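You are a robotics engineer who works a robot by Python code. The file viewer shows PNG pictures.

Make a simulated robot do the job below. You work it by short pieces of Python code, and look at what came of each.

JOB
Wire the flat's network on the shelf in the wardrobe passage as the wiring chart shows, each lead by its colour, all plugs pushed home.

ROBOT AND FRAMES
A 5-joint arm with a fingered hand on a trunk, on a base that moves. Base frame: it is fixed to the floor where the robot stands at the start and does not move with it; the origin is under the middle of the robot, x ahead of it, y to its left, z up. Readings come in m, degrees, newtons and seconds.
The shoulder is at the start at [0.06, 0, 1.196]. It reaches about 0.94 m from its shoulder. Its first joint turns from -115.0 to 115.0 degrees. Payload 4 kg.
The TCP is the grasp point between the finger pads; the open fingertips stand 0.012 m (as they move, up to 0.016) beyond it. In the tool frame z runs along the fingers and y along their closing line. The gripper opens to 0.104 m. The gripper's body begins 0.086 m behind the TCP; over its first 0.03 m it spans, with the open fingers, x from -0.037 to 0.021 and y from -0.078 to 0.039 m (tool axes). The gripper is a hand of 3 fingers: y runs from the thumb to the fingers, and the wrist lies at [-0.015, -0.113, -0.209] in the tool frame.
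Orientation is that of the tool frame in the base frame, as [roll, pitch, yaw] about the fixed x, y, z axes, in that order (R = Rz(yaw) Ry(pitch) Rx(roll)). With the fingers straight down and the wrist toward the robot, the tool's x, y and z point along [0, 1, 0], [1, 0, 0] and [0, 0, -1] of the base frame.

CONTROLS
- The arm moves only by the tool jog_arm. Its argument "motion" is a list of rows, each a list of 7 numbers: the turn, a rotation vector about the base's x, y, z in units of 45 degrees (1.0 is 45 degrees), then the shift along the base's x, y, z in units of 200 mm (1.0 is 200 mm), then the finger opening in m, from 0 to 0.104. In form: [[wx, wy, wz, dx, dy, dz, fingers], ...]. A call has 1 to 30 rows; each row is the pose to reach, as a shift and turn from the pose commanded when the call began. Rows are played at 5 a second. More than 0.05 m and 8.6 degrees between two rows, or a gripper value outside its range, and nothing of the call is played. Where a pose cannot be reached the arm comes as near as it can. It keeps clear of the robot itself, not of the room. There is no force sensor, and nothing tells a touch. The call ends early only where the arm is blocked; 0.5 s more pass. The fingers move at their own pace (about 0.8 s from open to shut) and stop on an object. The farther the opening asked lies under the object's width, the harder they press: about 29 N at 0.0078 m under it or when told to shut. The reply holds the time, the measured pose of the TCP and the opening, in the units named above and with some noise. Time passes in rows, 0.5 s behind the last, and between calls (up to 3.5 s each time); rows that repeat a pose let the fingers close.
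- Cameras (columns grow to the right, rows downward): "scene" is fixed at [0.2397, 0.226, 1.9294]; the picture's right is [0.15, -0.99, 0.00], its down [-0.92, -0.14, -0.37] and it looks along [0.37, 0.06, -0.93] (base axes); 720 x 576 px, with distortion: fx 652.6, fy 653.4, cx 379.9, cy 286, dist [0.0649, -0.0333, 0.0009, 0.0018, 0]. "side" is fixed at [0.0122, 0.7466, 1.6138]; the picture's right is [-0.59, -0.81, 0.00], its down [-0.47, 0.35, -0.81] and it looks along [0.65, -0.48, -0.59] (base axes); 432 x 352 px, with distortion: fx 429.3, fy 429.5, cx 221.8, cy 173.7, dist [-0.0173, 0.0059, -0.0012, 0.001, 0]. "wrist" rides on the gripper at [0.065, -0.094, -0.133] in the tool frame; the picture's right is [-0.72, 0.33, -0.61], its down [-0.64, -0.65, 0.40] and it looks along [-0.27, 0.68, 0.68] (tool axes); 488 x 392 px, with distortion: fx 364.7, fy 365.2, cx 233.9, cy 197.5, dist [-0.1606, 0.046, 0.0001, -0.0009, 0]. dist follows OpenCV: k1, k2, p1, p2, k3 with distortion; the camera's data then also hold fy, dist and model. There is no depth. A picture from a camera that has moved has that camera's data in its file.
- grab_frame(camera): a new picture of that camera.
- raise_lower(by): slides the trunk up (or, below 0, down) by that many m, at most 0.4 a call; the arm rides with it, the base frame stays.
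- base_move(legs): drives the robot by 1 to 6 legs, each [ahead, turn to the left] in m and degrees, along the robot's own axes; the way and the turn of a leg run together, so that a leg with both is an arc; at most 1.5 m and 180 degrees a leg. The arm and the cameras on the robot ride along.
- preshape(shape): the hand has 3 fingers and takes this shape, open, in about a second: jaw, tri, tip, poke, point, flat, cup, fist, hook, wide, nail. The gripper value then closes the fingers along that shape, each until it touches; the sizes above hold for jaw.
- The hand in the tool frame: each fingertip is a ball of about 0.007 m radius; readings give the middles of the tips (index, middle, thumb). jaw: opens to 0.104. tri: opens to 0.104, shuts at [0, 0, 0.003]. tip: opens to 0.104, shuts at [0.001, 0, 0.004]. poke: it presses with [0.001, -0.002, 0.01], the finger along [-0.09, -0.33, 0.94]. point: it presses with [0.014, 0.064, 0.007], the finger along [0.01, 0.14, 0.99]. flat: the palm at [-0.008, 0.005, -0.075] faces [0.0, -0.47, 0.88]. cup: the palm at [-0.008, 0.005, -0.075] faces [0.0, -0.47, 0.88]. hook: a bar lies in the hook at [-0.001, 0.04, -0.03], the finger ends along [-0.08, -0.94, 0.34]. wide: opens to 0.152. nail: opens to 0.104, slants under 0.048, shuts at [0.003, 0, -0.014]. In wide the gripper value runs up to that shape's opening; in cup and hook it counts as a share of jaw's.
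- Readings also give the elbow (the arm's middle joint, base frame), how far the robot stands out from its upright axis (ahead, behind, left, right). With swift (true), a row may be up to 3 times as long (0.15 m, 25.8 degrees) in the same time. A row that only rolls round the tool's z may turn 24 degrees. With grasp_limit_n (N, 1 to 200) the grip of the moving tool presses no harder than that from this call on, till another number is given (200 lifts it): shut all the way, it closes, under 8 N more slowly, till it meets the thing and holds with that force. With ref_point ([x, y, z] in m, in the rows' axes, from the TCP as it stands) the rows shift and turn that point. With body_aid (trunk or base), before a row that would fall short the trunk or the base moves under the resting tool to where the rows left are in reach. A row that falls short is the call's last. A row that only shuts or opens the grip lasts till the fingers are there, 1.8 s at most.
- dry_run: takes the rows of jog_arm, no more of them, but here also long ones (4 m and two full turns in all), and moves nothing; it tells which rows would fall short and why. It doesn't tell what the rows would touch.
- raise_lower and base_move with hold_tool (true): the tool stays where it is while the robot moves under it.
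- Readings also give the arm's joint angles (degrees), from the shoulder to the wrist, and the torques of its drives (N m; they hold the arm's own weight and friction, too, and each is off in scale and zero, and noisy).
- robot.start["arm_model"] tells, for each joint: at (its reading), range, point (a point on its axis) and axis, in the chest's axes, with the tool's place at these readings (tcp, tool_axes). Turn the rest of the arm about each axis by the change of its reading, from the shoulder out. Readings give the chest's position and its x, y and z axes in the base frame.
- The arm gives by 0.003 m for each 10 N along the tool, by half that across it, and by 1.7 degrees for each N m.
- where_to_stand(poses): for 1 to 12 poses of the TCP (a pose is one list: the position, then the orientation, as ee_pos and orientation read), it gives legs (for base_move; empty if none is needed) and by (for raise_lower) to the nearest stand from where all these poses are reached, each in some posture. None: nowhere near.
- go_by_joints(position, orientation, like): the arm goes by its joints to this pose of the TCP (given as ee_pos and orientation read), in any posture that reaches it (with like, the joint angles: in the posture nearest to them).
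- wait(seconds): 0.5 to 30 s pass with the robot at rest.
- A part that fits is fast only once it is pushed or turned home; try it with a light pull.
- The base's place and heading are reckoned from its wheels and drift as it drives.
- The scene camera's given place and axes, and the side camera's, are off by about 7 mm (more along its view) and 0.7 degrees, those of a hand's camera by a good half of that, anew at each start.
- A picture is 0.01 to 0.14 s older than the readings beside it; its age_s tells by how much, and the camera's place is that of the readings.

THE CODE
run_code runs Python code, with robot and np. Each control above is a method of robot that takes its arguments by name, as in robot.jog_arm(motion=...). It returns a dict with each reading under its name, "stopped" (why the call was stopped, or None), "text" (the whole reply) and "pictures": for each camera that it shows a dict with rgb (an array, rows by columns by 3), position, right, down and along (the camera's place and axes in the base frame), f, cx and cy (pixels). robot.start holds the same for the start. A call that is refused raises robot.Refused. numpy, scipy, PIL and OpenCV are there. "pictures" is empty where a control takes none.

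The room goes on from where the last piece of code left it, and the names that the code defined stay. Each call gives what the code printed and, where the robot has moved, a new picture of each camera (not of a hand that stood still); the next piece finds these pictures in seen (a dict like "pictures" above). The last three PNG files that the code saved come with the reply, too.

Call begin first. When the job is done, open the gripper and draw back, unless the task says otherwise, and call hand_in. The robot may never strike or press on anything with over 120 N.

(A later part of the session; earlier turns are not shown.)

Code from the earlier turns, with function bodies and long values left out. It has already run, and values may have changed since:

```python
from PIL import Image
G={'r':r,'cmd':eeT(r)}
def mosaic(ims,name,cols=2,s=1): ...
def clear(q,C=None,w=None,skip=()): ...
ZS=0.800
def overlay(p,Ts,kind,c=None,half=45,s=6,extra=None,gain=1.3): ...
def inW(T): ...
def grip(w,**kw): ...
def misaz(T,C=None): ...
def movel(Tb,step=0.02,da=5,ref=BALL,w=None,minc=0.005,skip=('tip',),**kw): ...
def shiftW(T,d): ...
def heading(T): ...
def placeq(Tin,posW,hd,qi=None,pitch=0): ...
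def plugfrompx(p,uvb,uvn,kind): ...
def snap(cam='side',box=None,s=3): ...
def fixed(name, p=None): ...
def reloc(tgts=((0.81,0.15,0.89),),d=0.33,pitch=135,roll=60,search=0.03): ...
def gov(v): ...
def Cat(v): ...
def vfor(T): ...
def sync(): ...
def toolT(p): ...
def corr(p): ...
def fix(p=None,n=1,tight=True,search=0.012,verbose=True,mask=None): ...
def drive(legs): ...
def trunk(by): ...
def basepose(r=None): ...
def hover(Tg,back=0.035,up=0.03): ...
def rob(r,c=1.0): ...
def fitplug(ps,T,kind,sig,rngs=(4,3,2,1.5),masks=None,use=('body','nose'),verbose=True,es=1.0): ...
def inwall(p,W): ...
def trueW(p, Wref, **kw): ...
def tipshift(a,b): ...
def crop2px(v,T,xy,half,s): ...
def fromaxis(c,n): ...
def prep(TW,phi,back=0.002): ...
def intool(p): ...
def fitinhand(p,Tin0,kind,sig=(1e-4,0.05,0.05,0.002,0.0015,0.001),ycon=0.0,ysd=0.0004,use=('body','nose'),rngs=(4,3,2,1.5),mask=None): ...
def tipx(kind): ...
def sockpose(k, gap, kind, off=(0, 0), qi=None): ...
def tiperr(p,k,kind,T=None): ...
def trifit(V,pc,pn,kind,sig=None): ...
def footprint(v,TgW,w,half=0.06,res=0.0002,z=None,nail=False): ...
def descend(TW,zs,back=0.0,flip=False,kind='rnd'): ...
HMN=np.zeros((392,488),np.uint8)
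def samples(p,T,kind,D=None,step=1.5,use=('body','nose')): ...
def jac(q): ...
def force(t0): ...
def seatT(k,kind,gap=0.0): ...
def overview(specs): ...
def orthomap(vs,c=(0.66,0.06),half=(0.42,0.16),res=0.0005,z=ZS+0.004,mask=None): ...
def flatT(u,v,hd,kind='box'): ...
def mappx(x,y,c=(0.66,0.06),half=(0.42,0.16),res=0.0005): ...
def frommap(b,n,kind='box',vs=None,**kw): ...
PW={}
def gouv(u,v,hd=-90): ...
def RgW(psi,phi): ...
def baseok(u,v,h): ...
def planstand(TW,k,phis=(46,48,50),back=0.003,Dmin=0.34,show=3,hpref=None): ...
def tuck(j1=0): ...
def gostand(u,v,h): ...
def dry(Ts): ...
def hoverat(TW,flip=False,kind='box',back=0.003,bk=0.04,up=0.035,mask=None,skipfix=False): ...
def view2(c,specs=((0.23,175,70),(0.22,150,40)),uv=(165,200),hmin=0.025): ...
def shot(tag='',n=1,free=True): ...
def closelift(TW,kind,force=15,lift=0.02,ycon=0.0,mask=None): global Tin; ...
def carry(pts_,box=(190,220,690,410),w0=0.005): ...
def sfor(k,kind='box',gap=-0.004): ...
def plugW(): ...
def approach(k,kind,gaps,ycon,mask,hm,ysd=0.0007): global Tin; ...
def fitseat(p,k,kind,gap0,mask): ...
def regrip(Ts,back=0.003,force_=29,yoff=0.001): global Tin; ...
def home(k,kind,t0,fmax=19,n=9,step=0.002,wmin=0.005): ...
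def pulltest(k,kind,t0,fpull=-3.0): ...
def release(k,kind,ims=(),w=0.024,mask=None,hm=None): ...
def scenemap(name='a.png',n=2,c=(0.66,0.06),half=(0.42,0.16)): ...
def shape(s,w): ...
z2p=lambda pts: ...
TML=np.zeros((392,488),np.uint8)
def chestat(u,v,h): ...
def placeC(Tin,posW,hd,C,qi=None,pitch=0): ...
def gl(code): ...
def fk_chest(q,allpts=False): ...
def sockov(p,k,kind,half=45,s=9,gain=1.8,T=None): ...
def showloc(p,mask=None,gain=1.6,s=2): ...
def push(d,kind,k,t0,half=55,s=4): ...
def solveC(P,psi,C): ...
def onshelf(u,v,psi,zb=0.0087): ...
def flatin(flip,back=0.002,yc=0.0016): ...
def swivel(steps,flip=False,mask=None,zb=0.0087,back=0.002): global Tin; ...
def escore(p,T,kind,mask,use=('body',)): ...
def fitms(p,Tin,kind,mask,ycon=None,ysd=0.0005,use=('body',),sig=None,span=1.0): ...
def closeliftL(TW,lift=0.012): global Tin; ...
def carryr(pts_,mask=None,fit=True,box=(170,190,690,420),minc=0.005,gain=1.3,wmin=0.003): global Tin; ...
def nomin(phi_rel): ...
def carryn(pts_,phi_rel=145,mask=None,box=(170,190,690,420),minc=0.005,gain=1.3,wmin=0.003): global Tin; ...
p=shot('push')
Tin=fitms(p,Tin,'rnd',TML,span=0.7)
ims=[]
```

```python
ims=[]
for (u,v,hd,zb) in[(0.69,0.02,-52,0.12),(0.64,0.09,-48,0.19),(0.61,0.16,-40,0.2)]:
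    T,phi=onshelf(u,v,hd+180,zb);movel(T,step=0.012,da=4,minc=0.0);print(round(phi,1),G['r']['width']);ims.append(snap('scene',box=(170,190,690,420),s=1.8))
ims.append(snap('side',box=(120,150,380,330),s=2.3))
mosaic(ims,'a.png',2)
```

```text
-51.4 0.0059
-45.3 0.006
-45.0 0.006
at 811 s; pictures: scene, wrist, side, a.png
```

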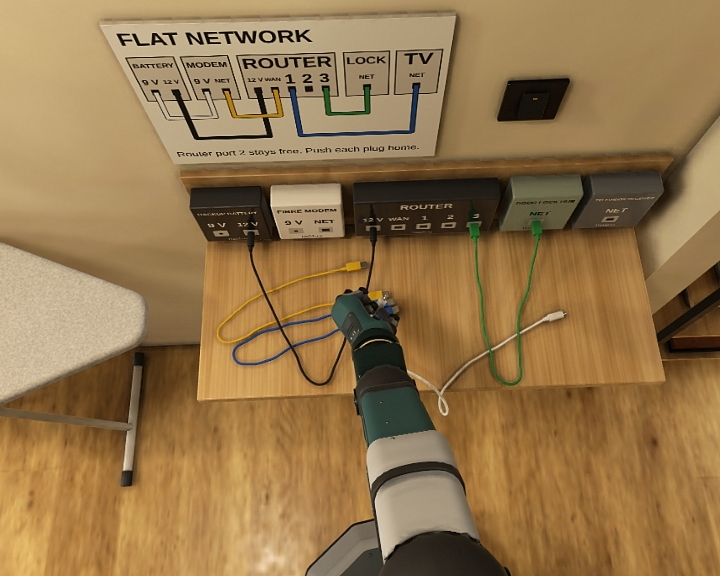

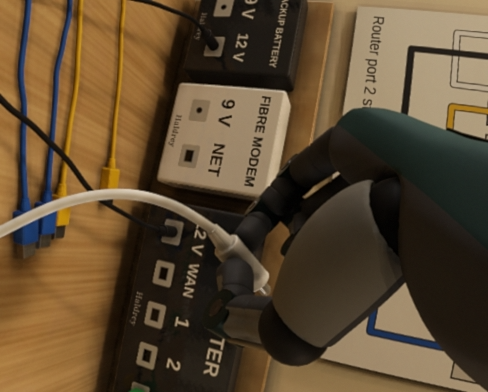

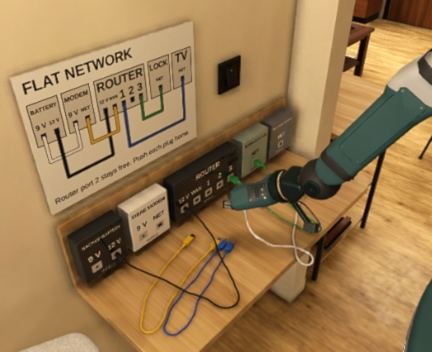

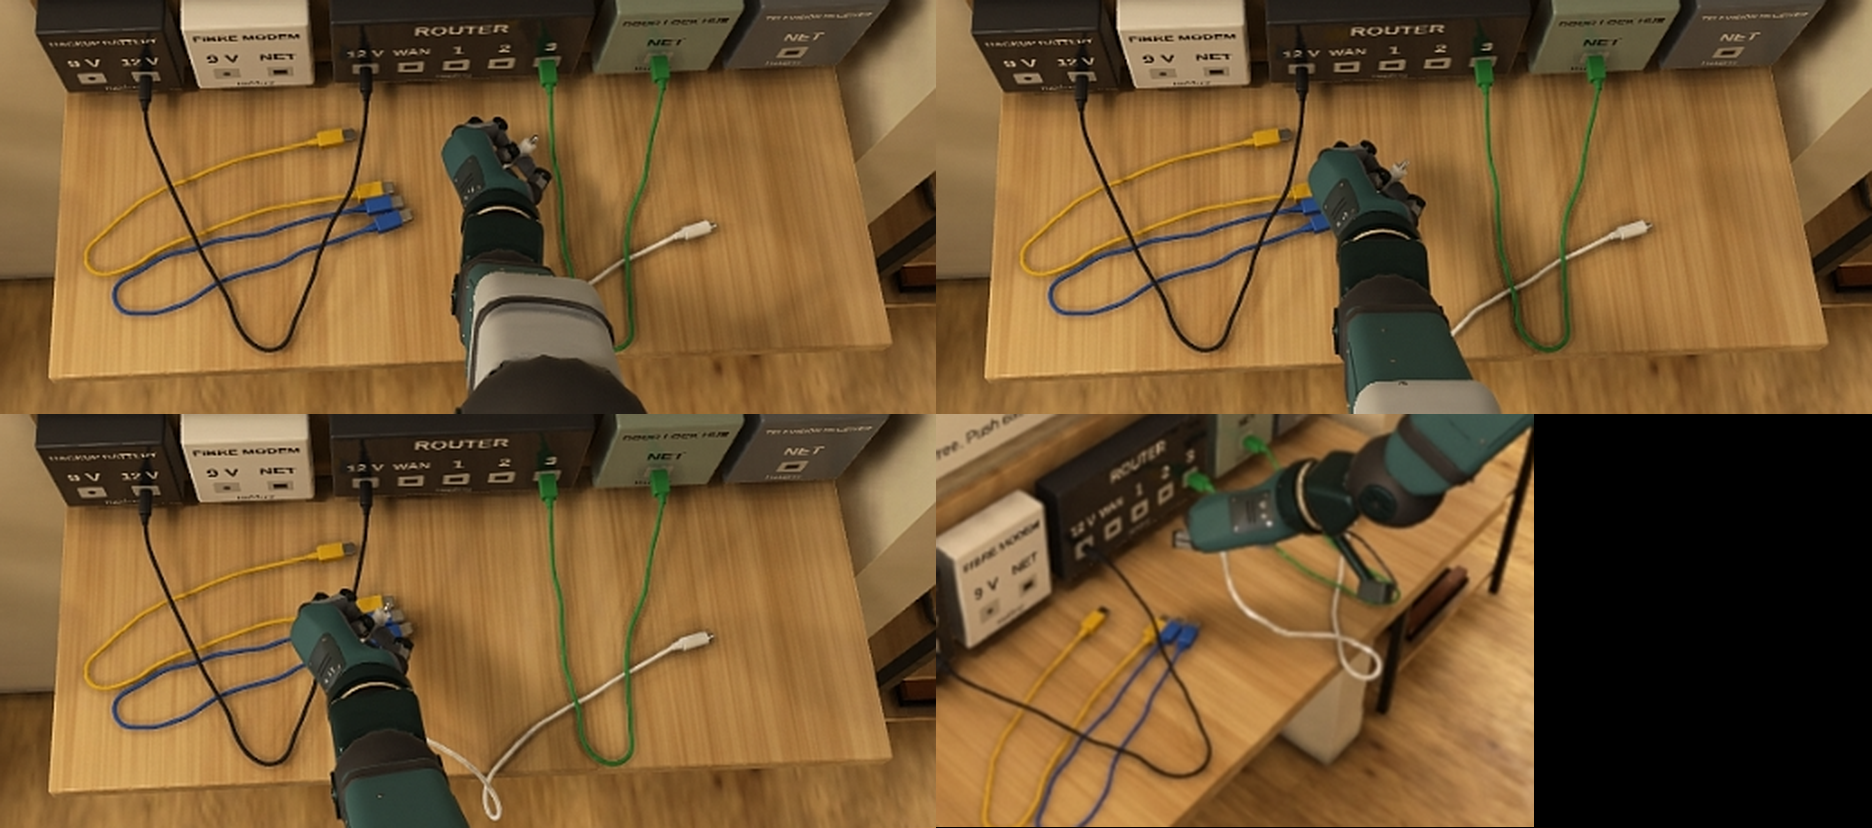

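```python
ims=[]
for (u,v,hd,zb) in[(0.68,0.08,-42,0.13),(0.725,0.04,-45,0.06),(0.73,0.035,-48,0.025),(0.73,0.035,-48,0.012)]:
    T,phi=onshelf(u,v,hd+180,zb);movel(T,step=0.01,da=4,minc=-0.02);print(round(phi,1),G['r']['width'],clear(G['r']['joint angles'],skip=('tip','finger','thumb')),G['r']['joint torques'][1])
im=shot('push')['rgb']
grip(0.024);im2=shot('push')['rgb']
movel(shiftW(G['cmd'],(-0.01,0.01,0.06)),step=0.012,minc=-0.02);im3=shot('push')['rgb']
mosaic([im,im2,im3],'b.png',3)
tuck(-60);v=scenemap()
```

```text
-62.6 0.006 (0.0977, 'cam-shelf') -15.27
-65.2 0.006 (0.0225, 'cam-shelf') -17.6
-56.7 0.0069 (0.0084, 'cam-shelf') -18.41
-56.7 0.0054 (-0.0041, 'cam-shelf') -17.48
at 834 s; pictures: scene, wrist, side, b.png, a.png
```

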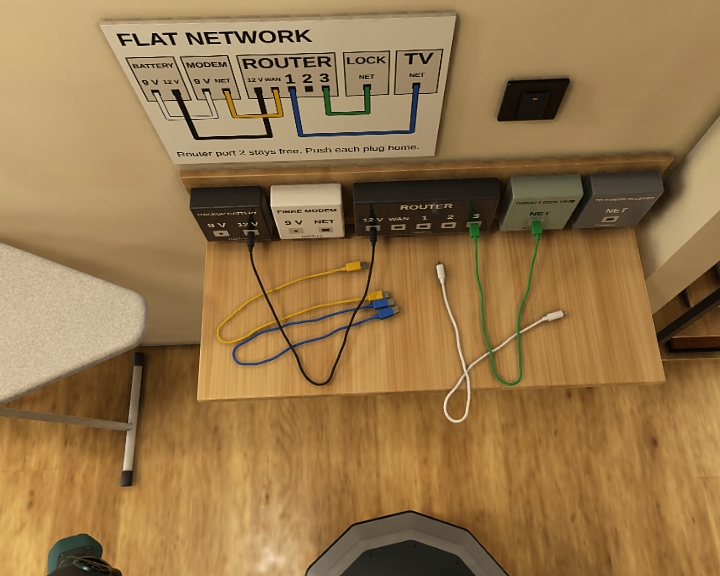

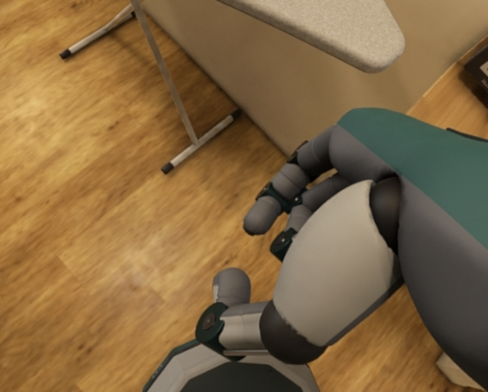

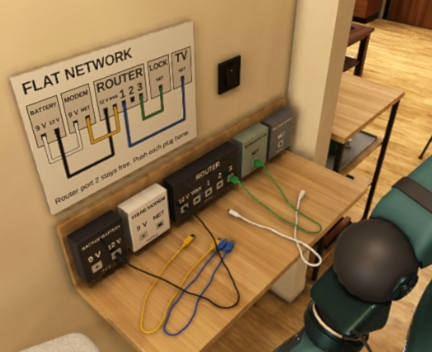

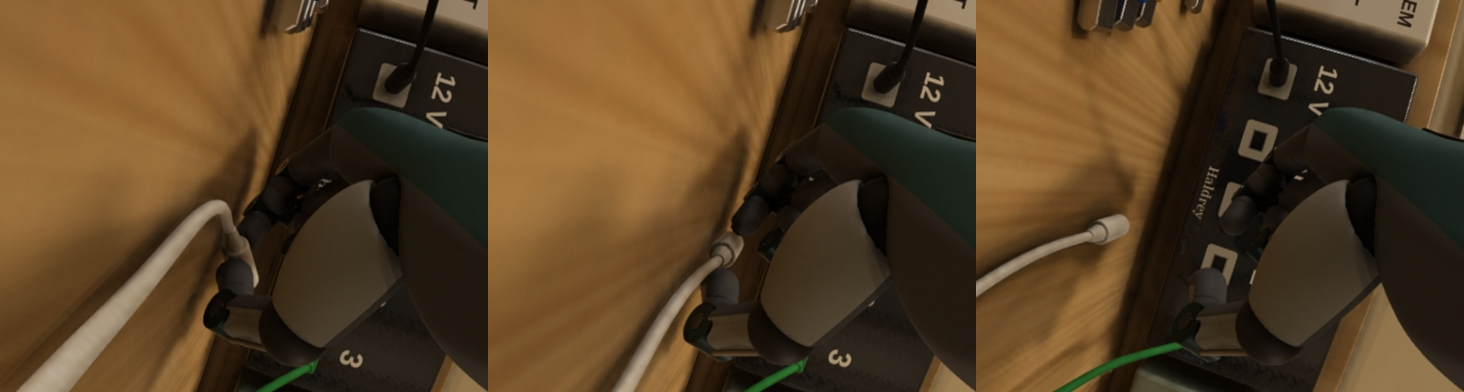

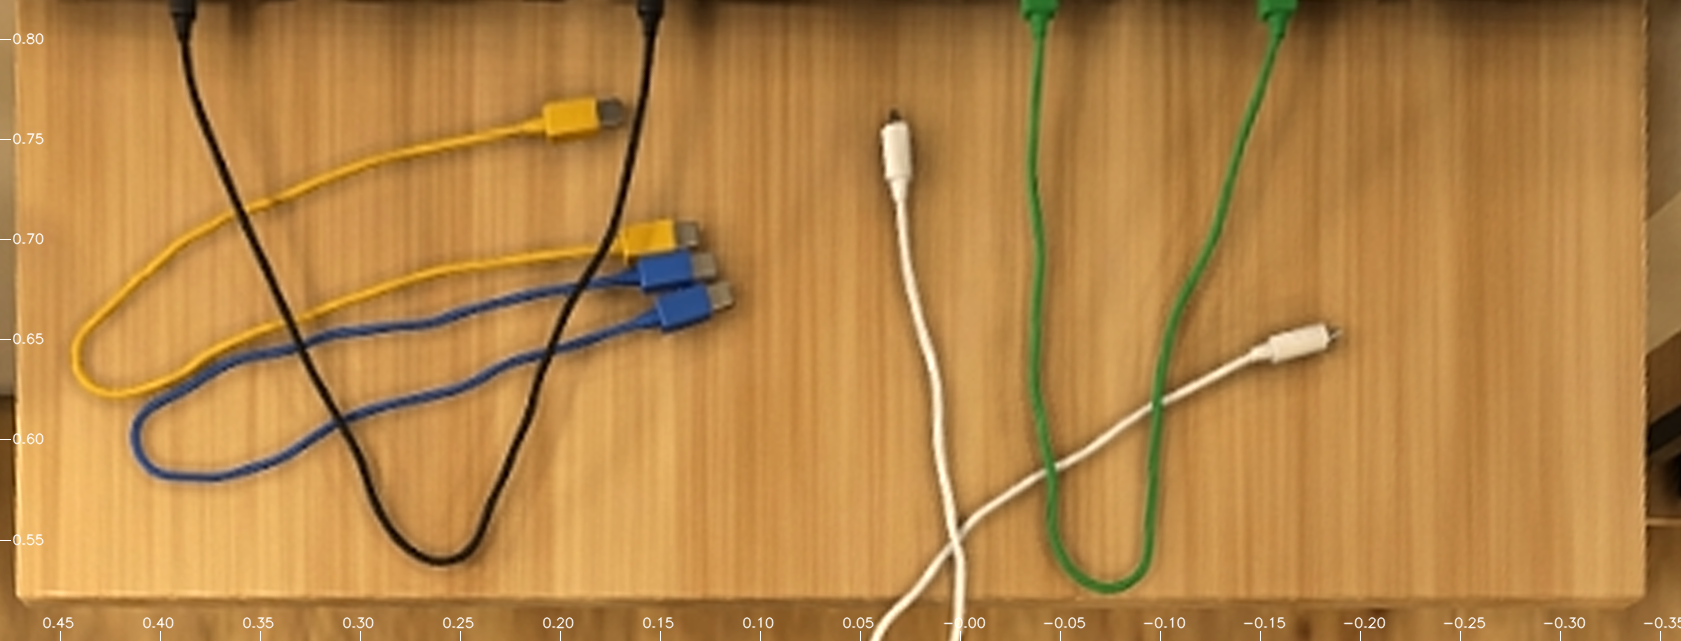

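```python
PW['w2']=frommap((897,150),(894,115),'rnd');PW['w1']=frommap((1297,343),(1335,332),'rnd');PW['w1'][2,3]=ZS+0.0063
tuck(30)
PW['w1']=hoverat(PW['w1'],True,'rnd',back=0.002,mask=HMN)
```

```text
uvz [0.745  0.0315 0.8066] rpy [0.  0.  4.9]
uvz [ 0.6485 -0.1685  0.8066] rpy [  0.    0.  -73.9]
phi -45.17583112866316
[ 39.9  49.5   0.  107.9   0.  -33.1 -60.8] (0.0283, 'tip-shelf')
loc n 2 rms px 0.01 rot [0.01 0.01 0.01] shift mm [ 0.3  1.2 -0.8] 
fit n 100 med px 0.10 d deg [-0.  -0.  -1.8] mm [1.56 1.21 0.09]
uvz [ 0.6501 -0.1697  0.8064] rpy [  0.   -0.  -75.7]
at 846 s; pictures: scene, wrist, side, a.png
```

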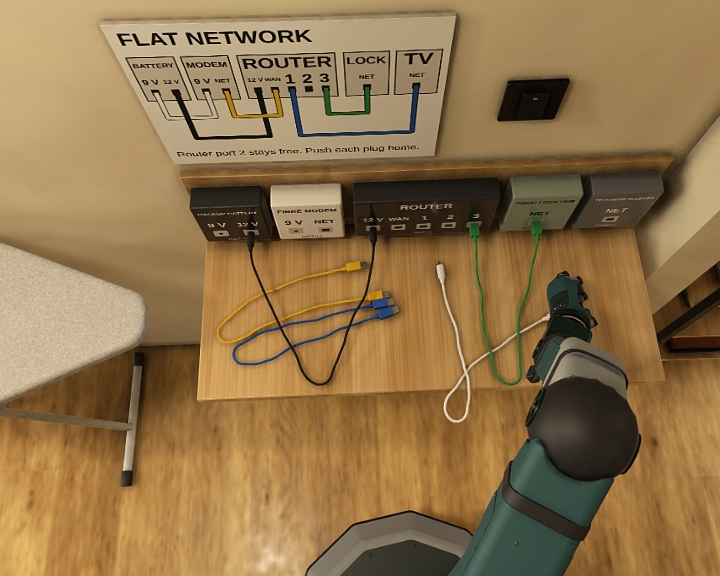

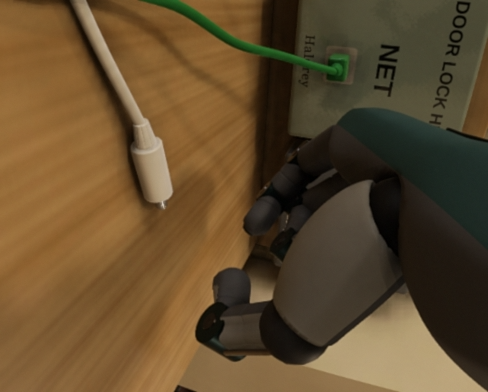

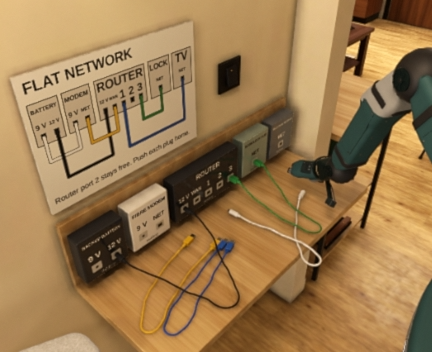

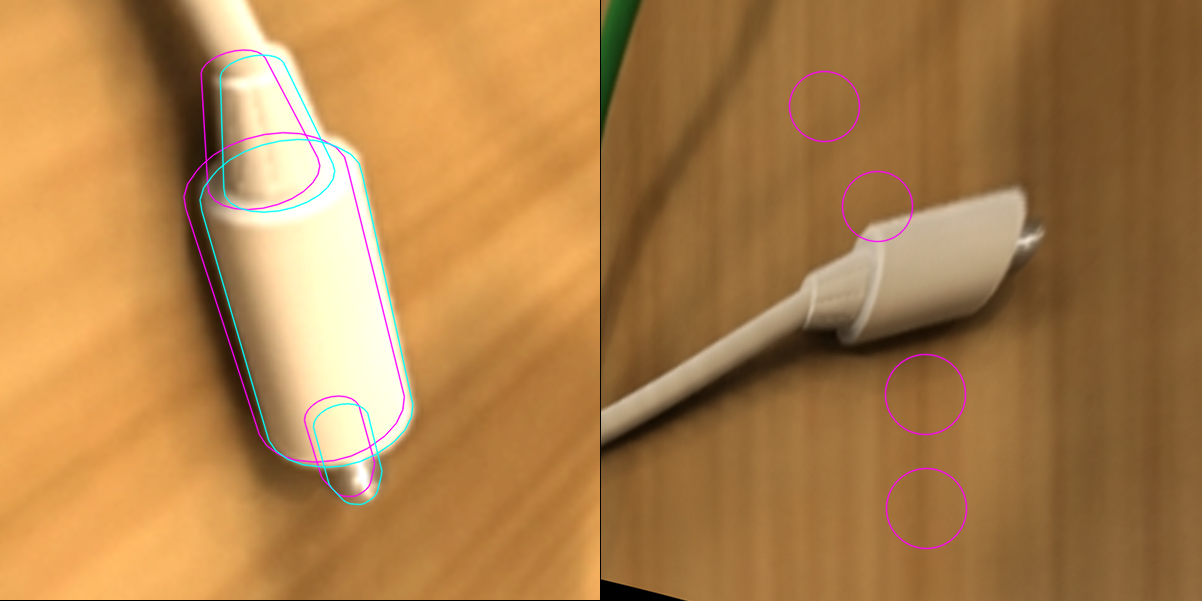

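```python
ims=descend(PW['w1'],[0.03,0.016,0.010,0.0072],back=0.002,flip=True,kind='rnd');mosaic(ims,'b.png',4)
print(clear(G['r']['joint angles'],skip=('tip','finger','thumb')))
closeliftL(PW['w1']);print(inW(G['cmd']@Tin))
```

```text
localize: too few 0 1
0.03 None [-0.27, -18.29, 0.25, -4.09, 0.05, -0.75, 0.06] [[0.0026, 0.0204, -0.0144], [0.0021, -0.0209, -0.0151]]
localize: too few 0 0
0.016 None [-0.42, -18.59, 0.24, -3.87, 0.01, -0.73, 0.0] [[0.0026, 0.0204, -0.0144], [0.0021, -0.0209, -0.0151]]
localize: too few 0 0
0.01 None [-0.48, -18.68, 0.39, -3.89, 0.01, -0.74, 0.08] [[0.0026, 0.0204, -0.0144], [0.0021, -0.0209, -0.0151]]
localize: too few 0 0
0.0072 None [-0.55, -15.54, 0.29, -2.46, -0.01, -0.12, 0.14] [[0.0019, 0.0194, -0.0135], [0.0021, -0.0209, -0.0151]]
(0.0251, 'cam-shelf')
0.0146 [[0.0025, 0.0122, -0.0145], [0.0018, -0.0153, -0.0143]]
0.0099 [[0.0041, 0.0067, -0.0142], [0.0018, -0.0184, -0.0151]]
0.009 [[0.0042, 0.0084, -0.0128], [0.0034, -0.0156, -0.0164]]
0.0061 [[0.0031, 0.0084, -0.0127], [0.0029, -0.0155, -0.0139]]
ycon -0.0039 scores [53, 53, 53, 53, 53, 20, 15, 15, 10] centre [  2.9  -3.5 -11. ] axis [-0.81  -0.007  0.587] phi_rel 144.1
distal mm 2.6  axial 1.7
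uvz [ 0.6469 -0.1701  0.8162] rpy [  0.1  -5.9 -76.1]
at 856 s; pictures: scene, wrist, side, b.png, a.png
```

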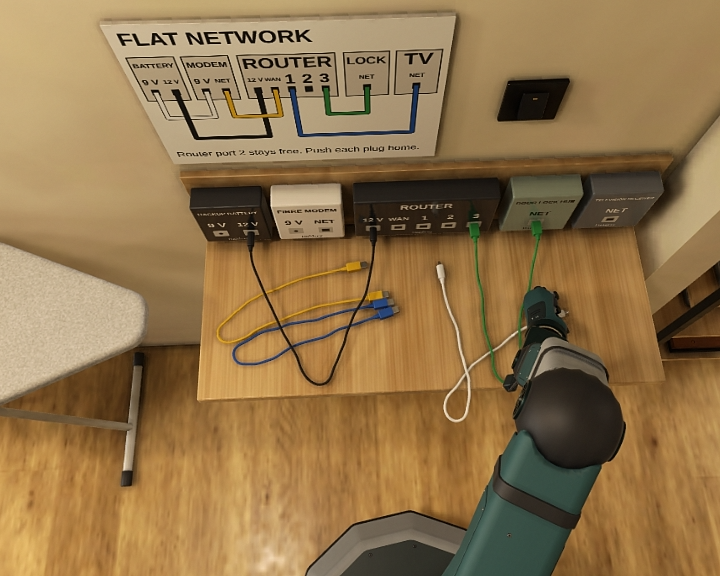

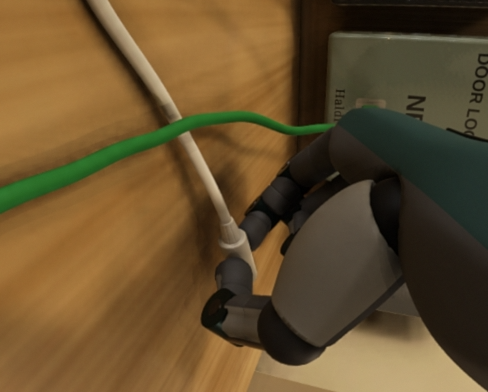

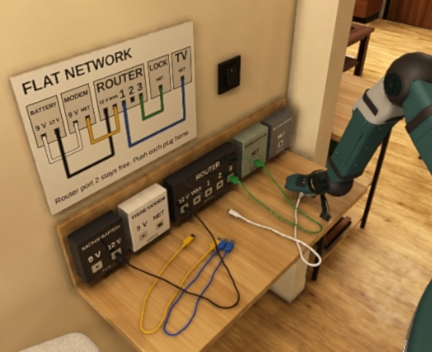

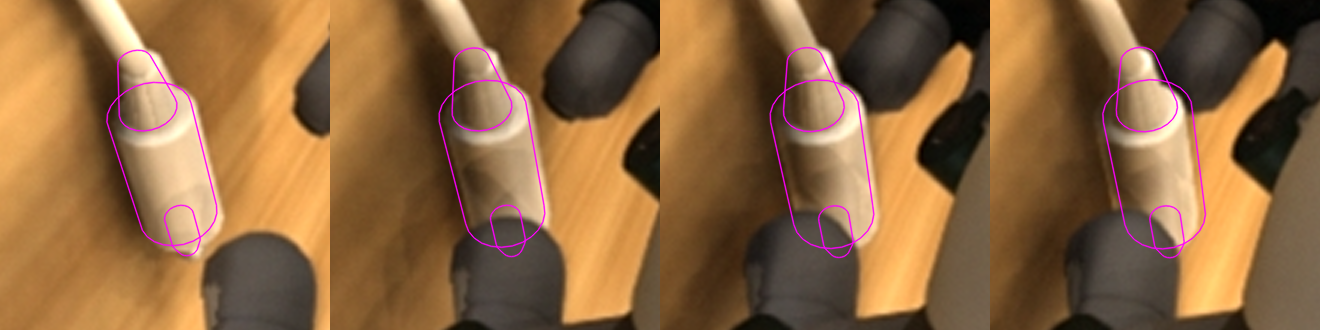

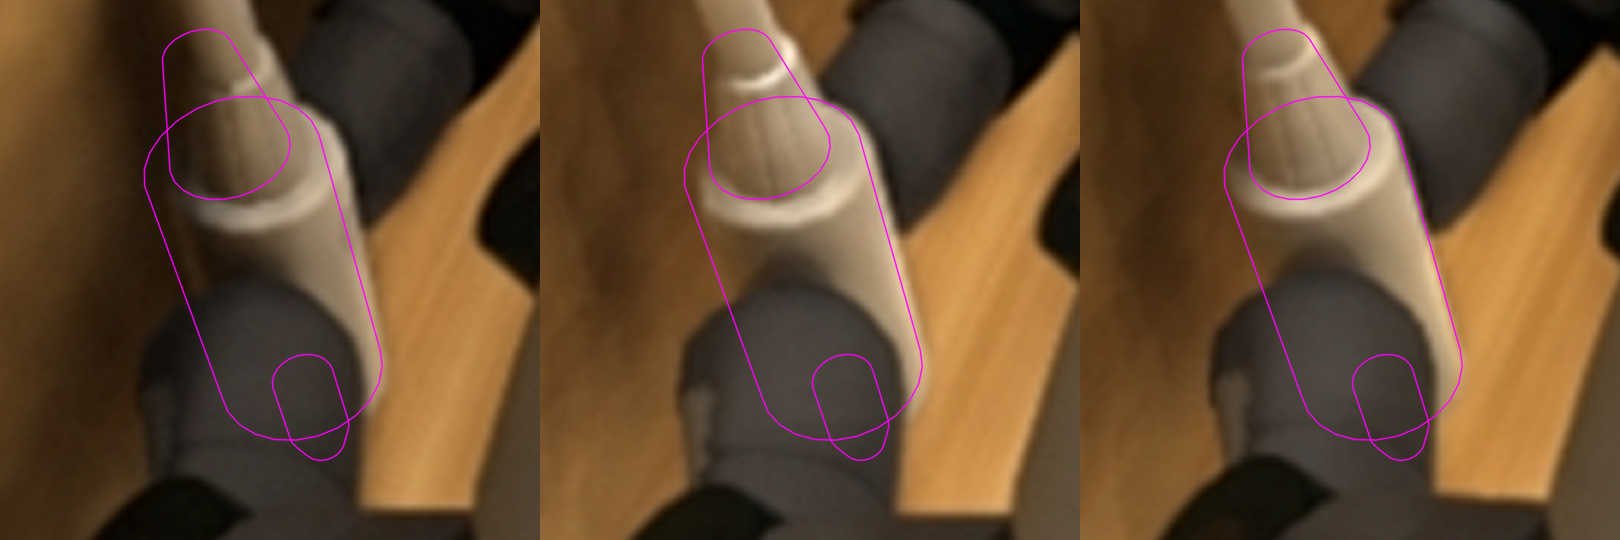

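```python
def carryo(pts_,box=(170,190,690,440),gain=1.3,wmin=0.003,minc=0.0,flip=True):
    # level closing line; lean follows from the stand
    global Tin
    ims=[];ov=[]
    for (u,v,hd,zb) in pts_:
        T,phi=onshelf(u,v,hd+(180 if flip else 0),zb);movel(T,step=0.012,da=4,minc=minc);ims.append(snap('scene',box=box,s=1.8));print('phi %.1f'%phi,'w',G['r']['width'])
        if G['r']['width']<wmin:print('LOST');break
        p=shot('push');Tin=fitms(p,Tin,'rnd',TML,span=0.7,sig=(1e-4,0.25,0.05,0.003,0.002,0.002));ov.append(overlay(intool(p),[Tin],'rnd',half=45,s=4,gain=gain))
    mosaic(ims,'a.png',2)
    if ov:mosaic(ov,'b.png',4)
carryo([(0.59,-0.2,-80,0.035),(0.52,-0.215,-88,0.05),(0.46,-0.21,-95,0.07),(0.45,-0.17,-92,0.11)])
```

```text
phi -44.3 w 0.0061
ycon -0.0039 scores [64, 64, 63, 63, 63, 63, 63, 63, 63] centre [  2.7  -3.7 -10.9] axis [-0.827 -0.051  0.56 ] phi_rel 145.9
phi -40.3 w 0.0067
ycon -0.0032 scores [72, 72, 72, 69, 69, 69, 68, 68, 68] centre [  1.7  -3.2 -10.5] axis [-0.86  -0.05   0.508] phi_rel 149.4
phi -36.1 w 0.0061
ycon -0.0046 scores [70, 69, 69, 69, 69, 69, 69, 69, 69] centre [  2.5  -4.2 -11. ] axis [-0.846 -0.042  0.531] phi_rel 147.9
phi -36.2 w 0.0061
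ycon -0.0046 scores [69, 69, 69, 69, 69, 68, 68, 68, 68] centre [  2.7  -4.2 -11.2] axis [-0.853 -0.035  0.521] phi_rel 148.6
at 865 s; pictures: scene, wrist, side, a.png, b.png
```

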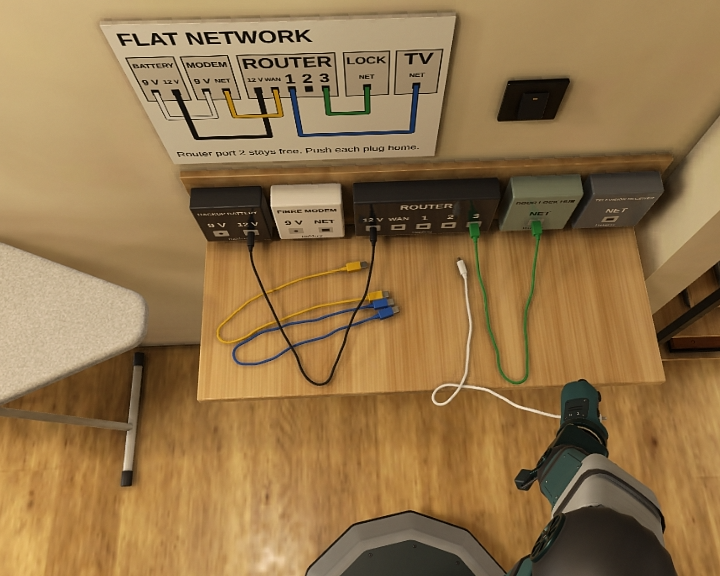

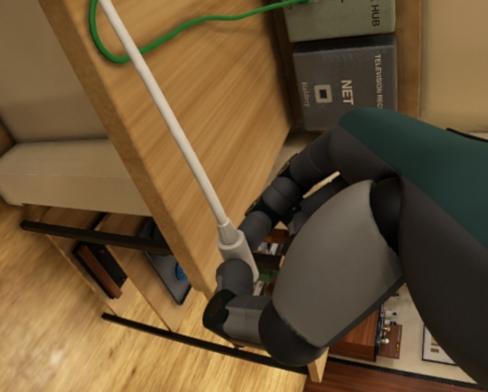

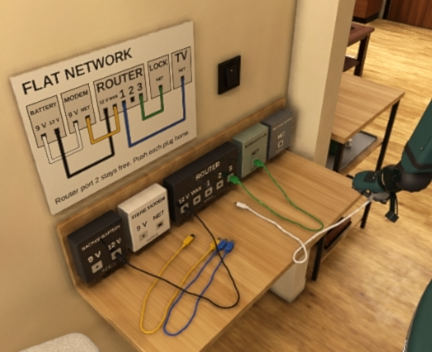

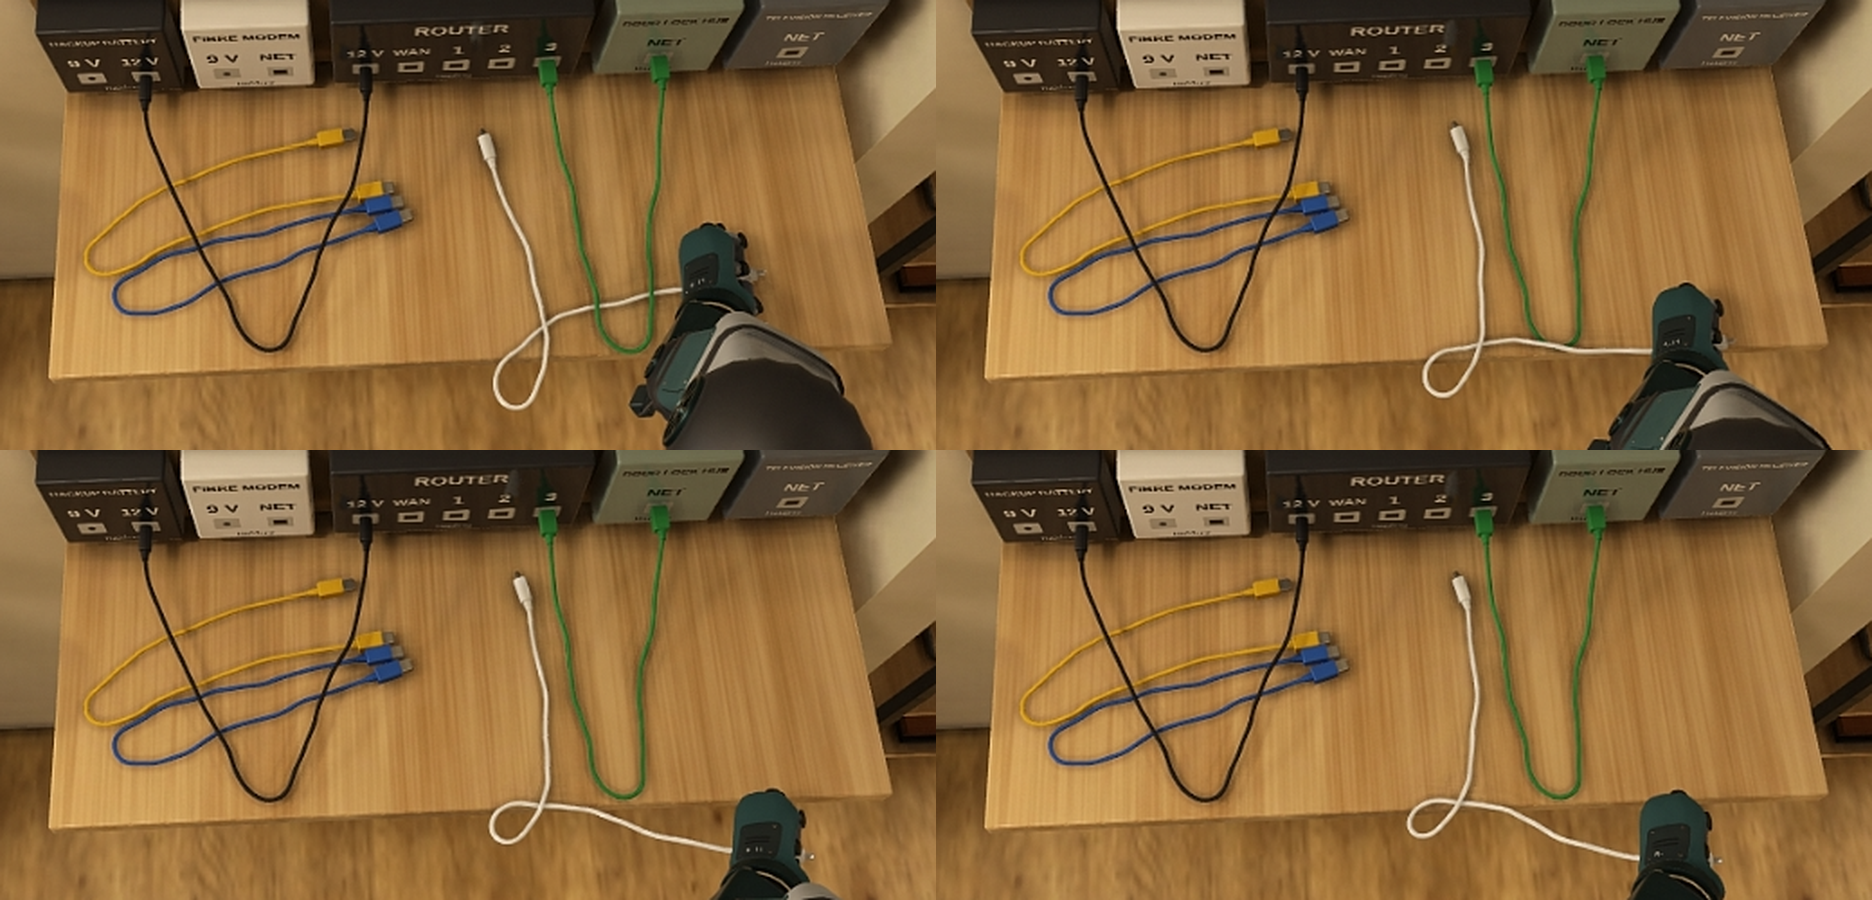

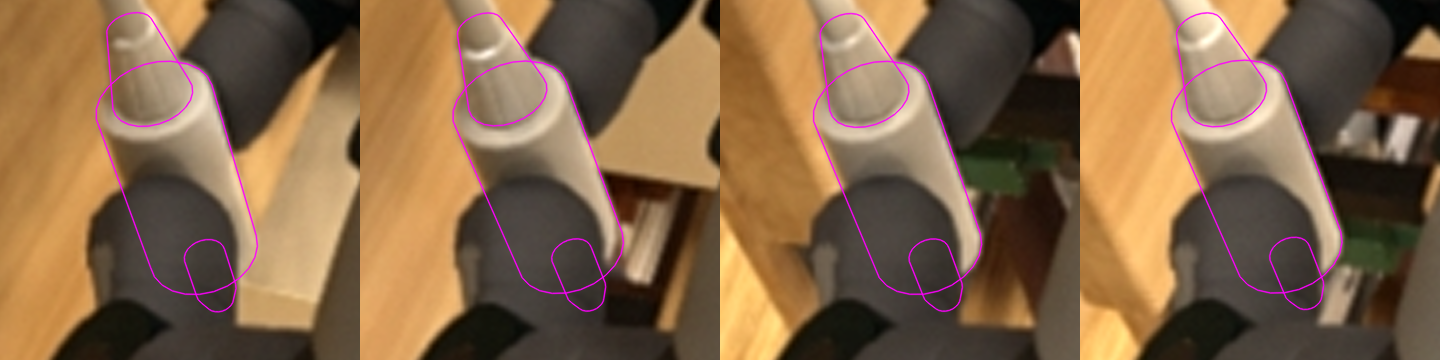

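```python
carryo([(0.50,-0.11,-78,0.17),(0.56,-0.02,-62,0.21),(0.60,0.08,-48,0.21),(0.62,0.18,-35,0.19)])
```

```text
phi -41.7 w 0.0061
ycon -0.0046 scores [56, 56, 56, 56, 56, 56, 55, 55, 55] centre [  2.7  -4.4 -10.9] axis [-0.844 -0.056  0.533] phi_rel 147.7
phi -45.7 w 0.0061
ycon -0.0046 scores [72, 72, 72, 71, 71, 71, 71, 71, 71] centre [  2.9  -4.5 -11.3] axis [-0.875 -0.051  0.481] phi_rel 151.2
phi -47.6 w 0.006
ycon -0.0042 scores [73, 73, 73, 73, 73, 73, 73, 72, 72] centre [  2.7  -4.2 -11.2] axis [-0.886 -0.043  0.462] phi_rel 152.4
phi -50.5 w 0.006
ycon -0.0042 scores [79, 79, 79, 79, 79, 79, 79, 79, 79] centre [  2.6  -4.  -11. ] axis [-0.898 -0.05   0.436] phi_rel 154.1
at 879 s; pictures: scene, wrist, side, a.png, b.png
```

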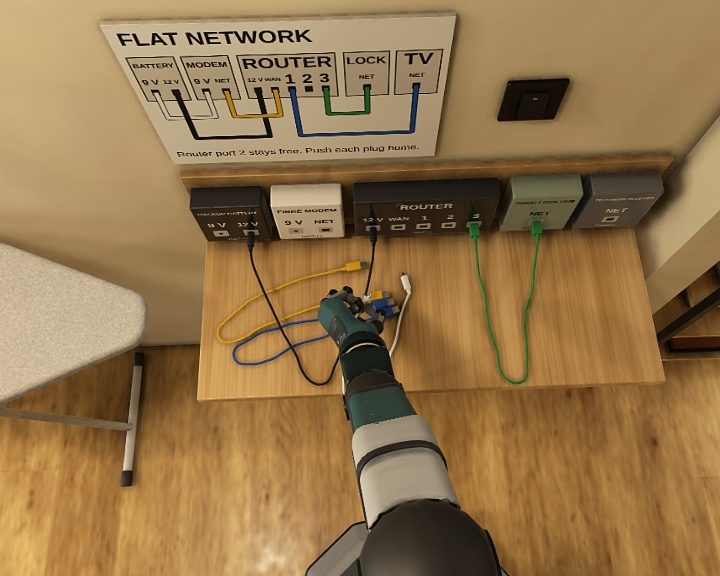

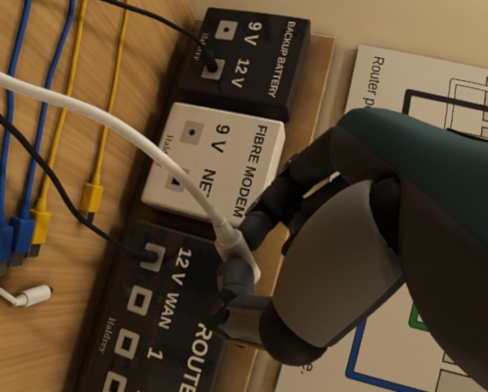

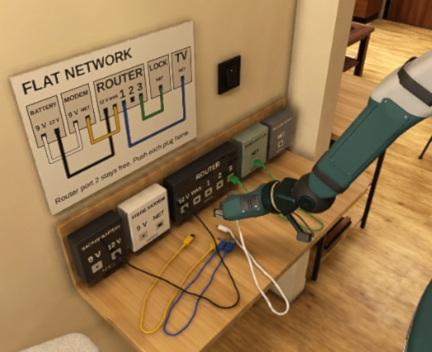

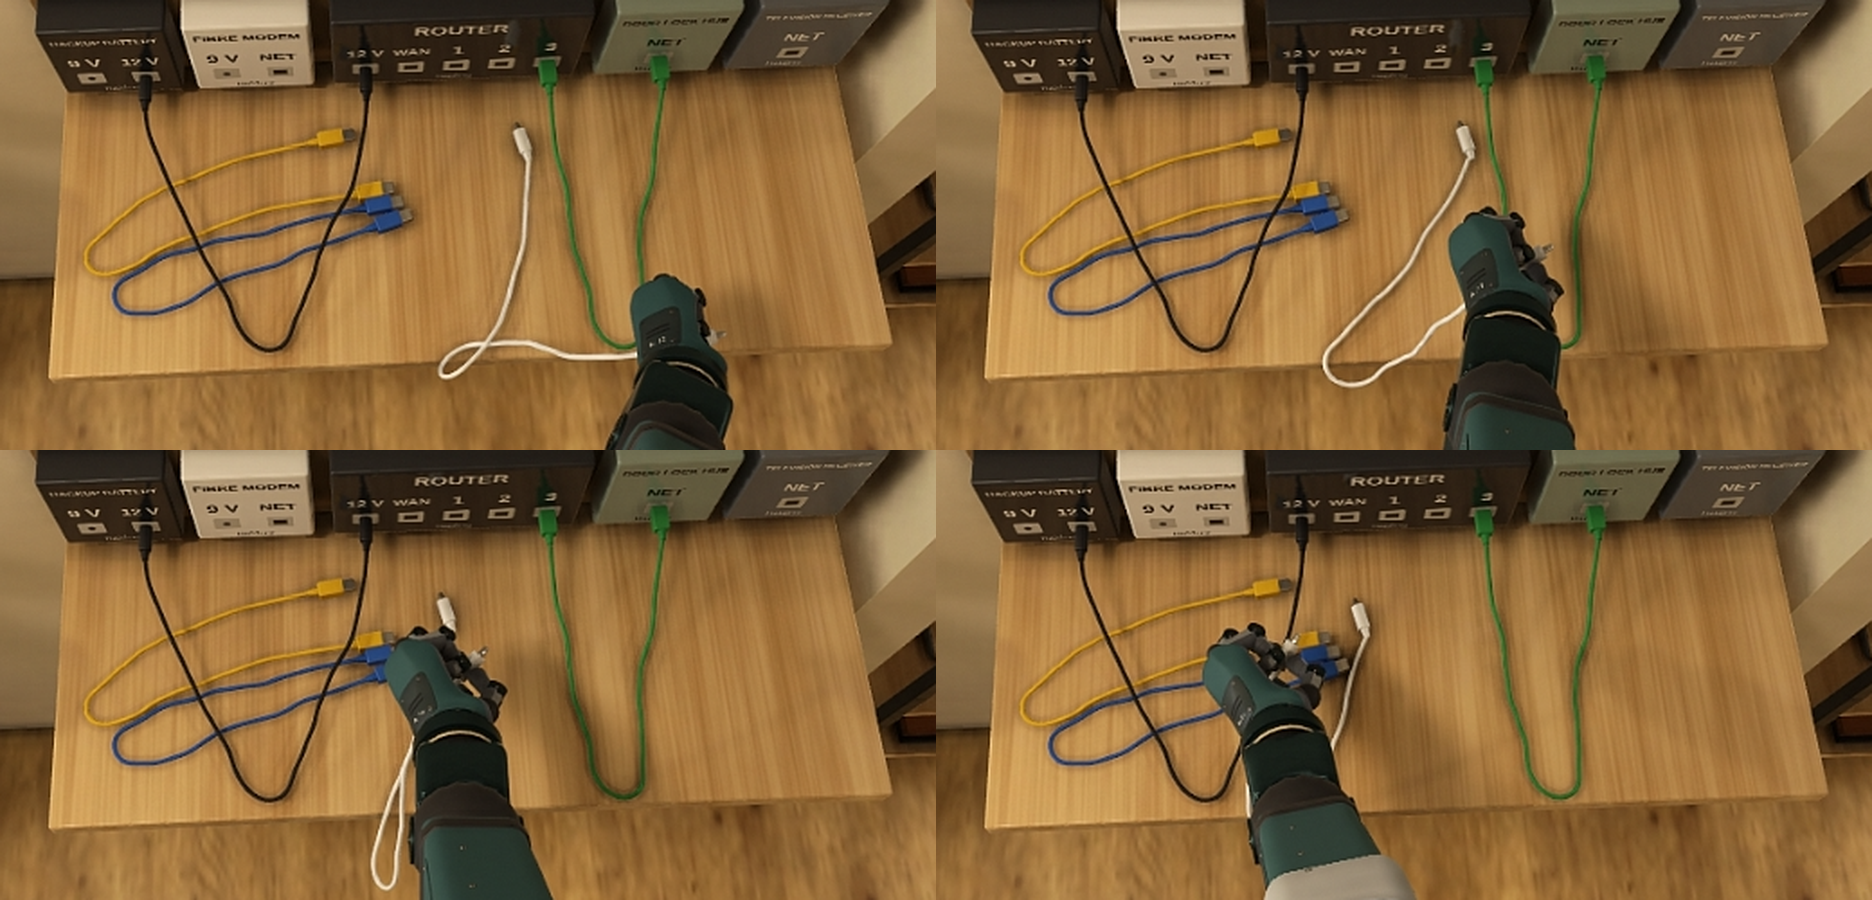

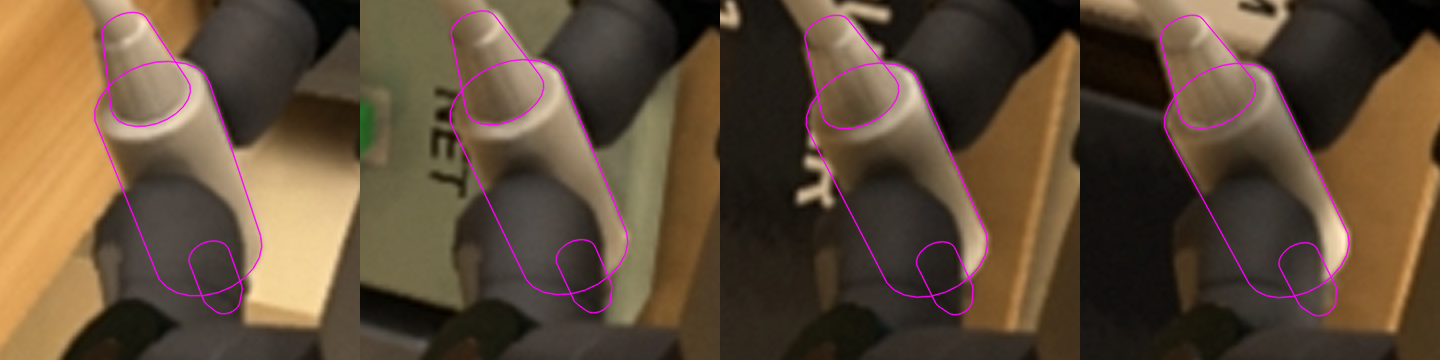

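```python
carryn([((0.63,0.08,0.99),-35),((0.66,0.0,0.97),-35),((0.70,0.0,0.92),-25)],138)
```

```text
w 0.006 uvz [0.63 0.08 0.99] rpy [-20.5 -16.1 -32.2]
ycon -0.0042 scores [76, 76, 76, 76, 76, 76, 76, 75, 75] centre [  2.6  -4.  -10.9] axis [-0.915 -0.051  0.399] phi_rel 156.4
   distal mm 2.8  axial 1.7
w 0.006 uvz [0.66 0.   0.97] rpy [-28.3 -17.7 -29. ]
ycon -0.0042 scores [83, 83, 83, 83, 83, 83, 83, 83, 83] centre [  2.7  -4.  -11. ] axis [-0.919 -0.059  0.39 ] phi_rel 157.0
   distal mm 2.8  axial 1.6
w 0.006 uvz [0.7  0.   0.92] rpy [-35.4 -17.5 -16.9]
ycon -0.0042 scores [79, 79, 79, 79, 79, 79, 79, 79, 79] centre [  2.7  -4.  -10.9] axis [-0.921 -0.061  0.385] phi_rel 157.3
   distal mm 2.9  axial 1.6
at 888 s; pictures: scene, wrist, side, a.png, b.png
```

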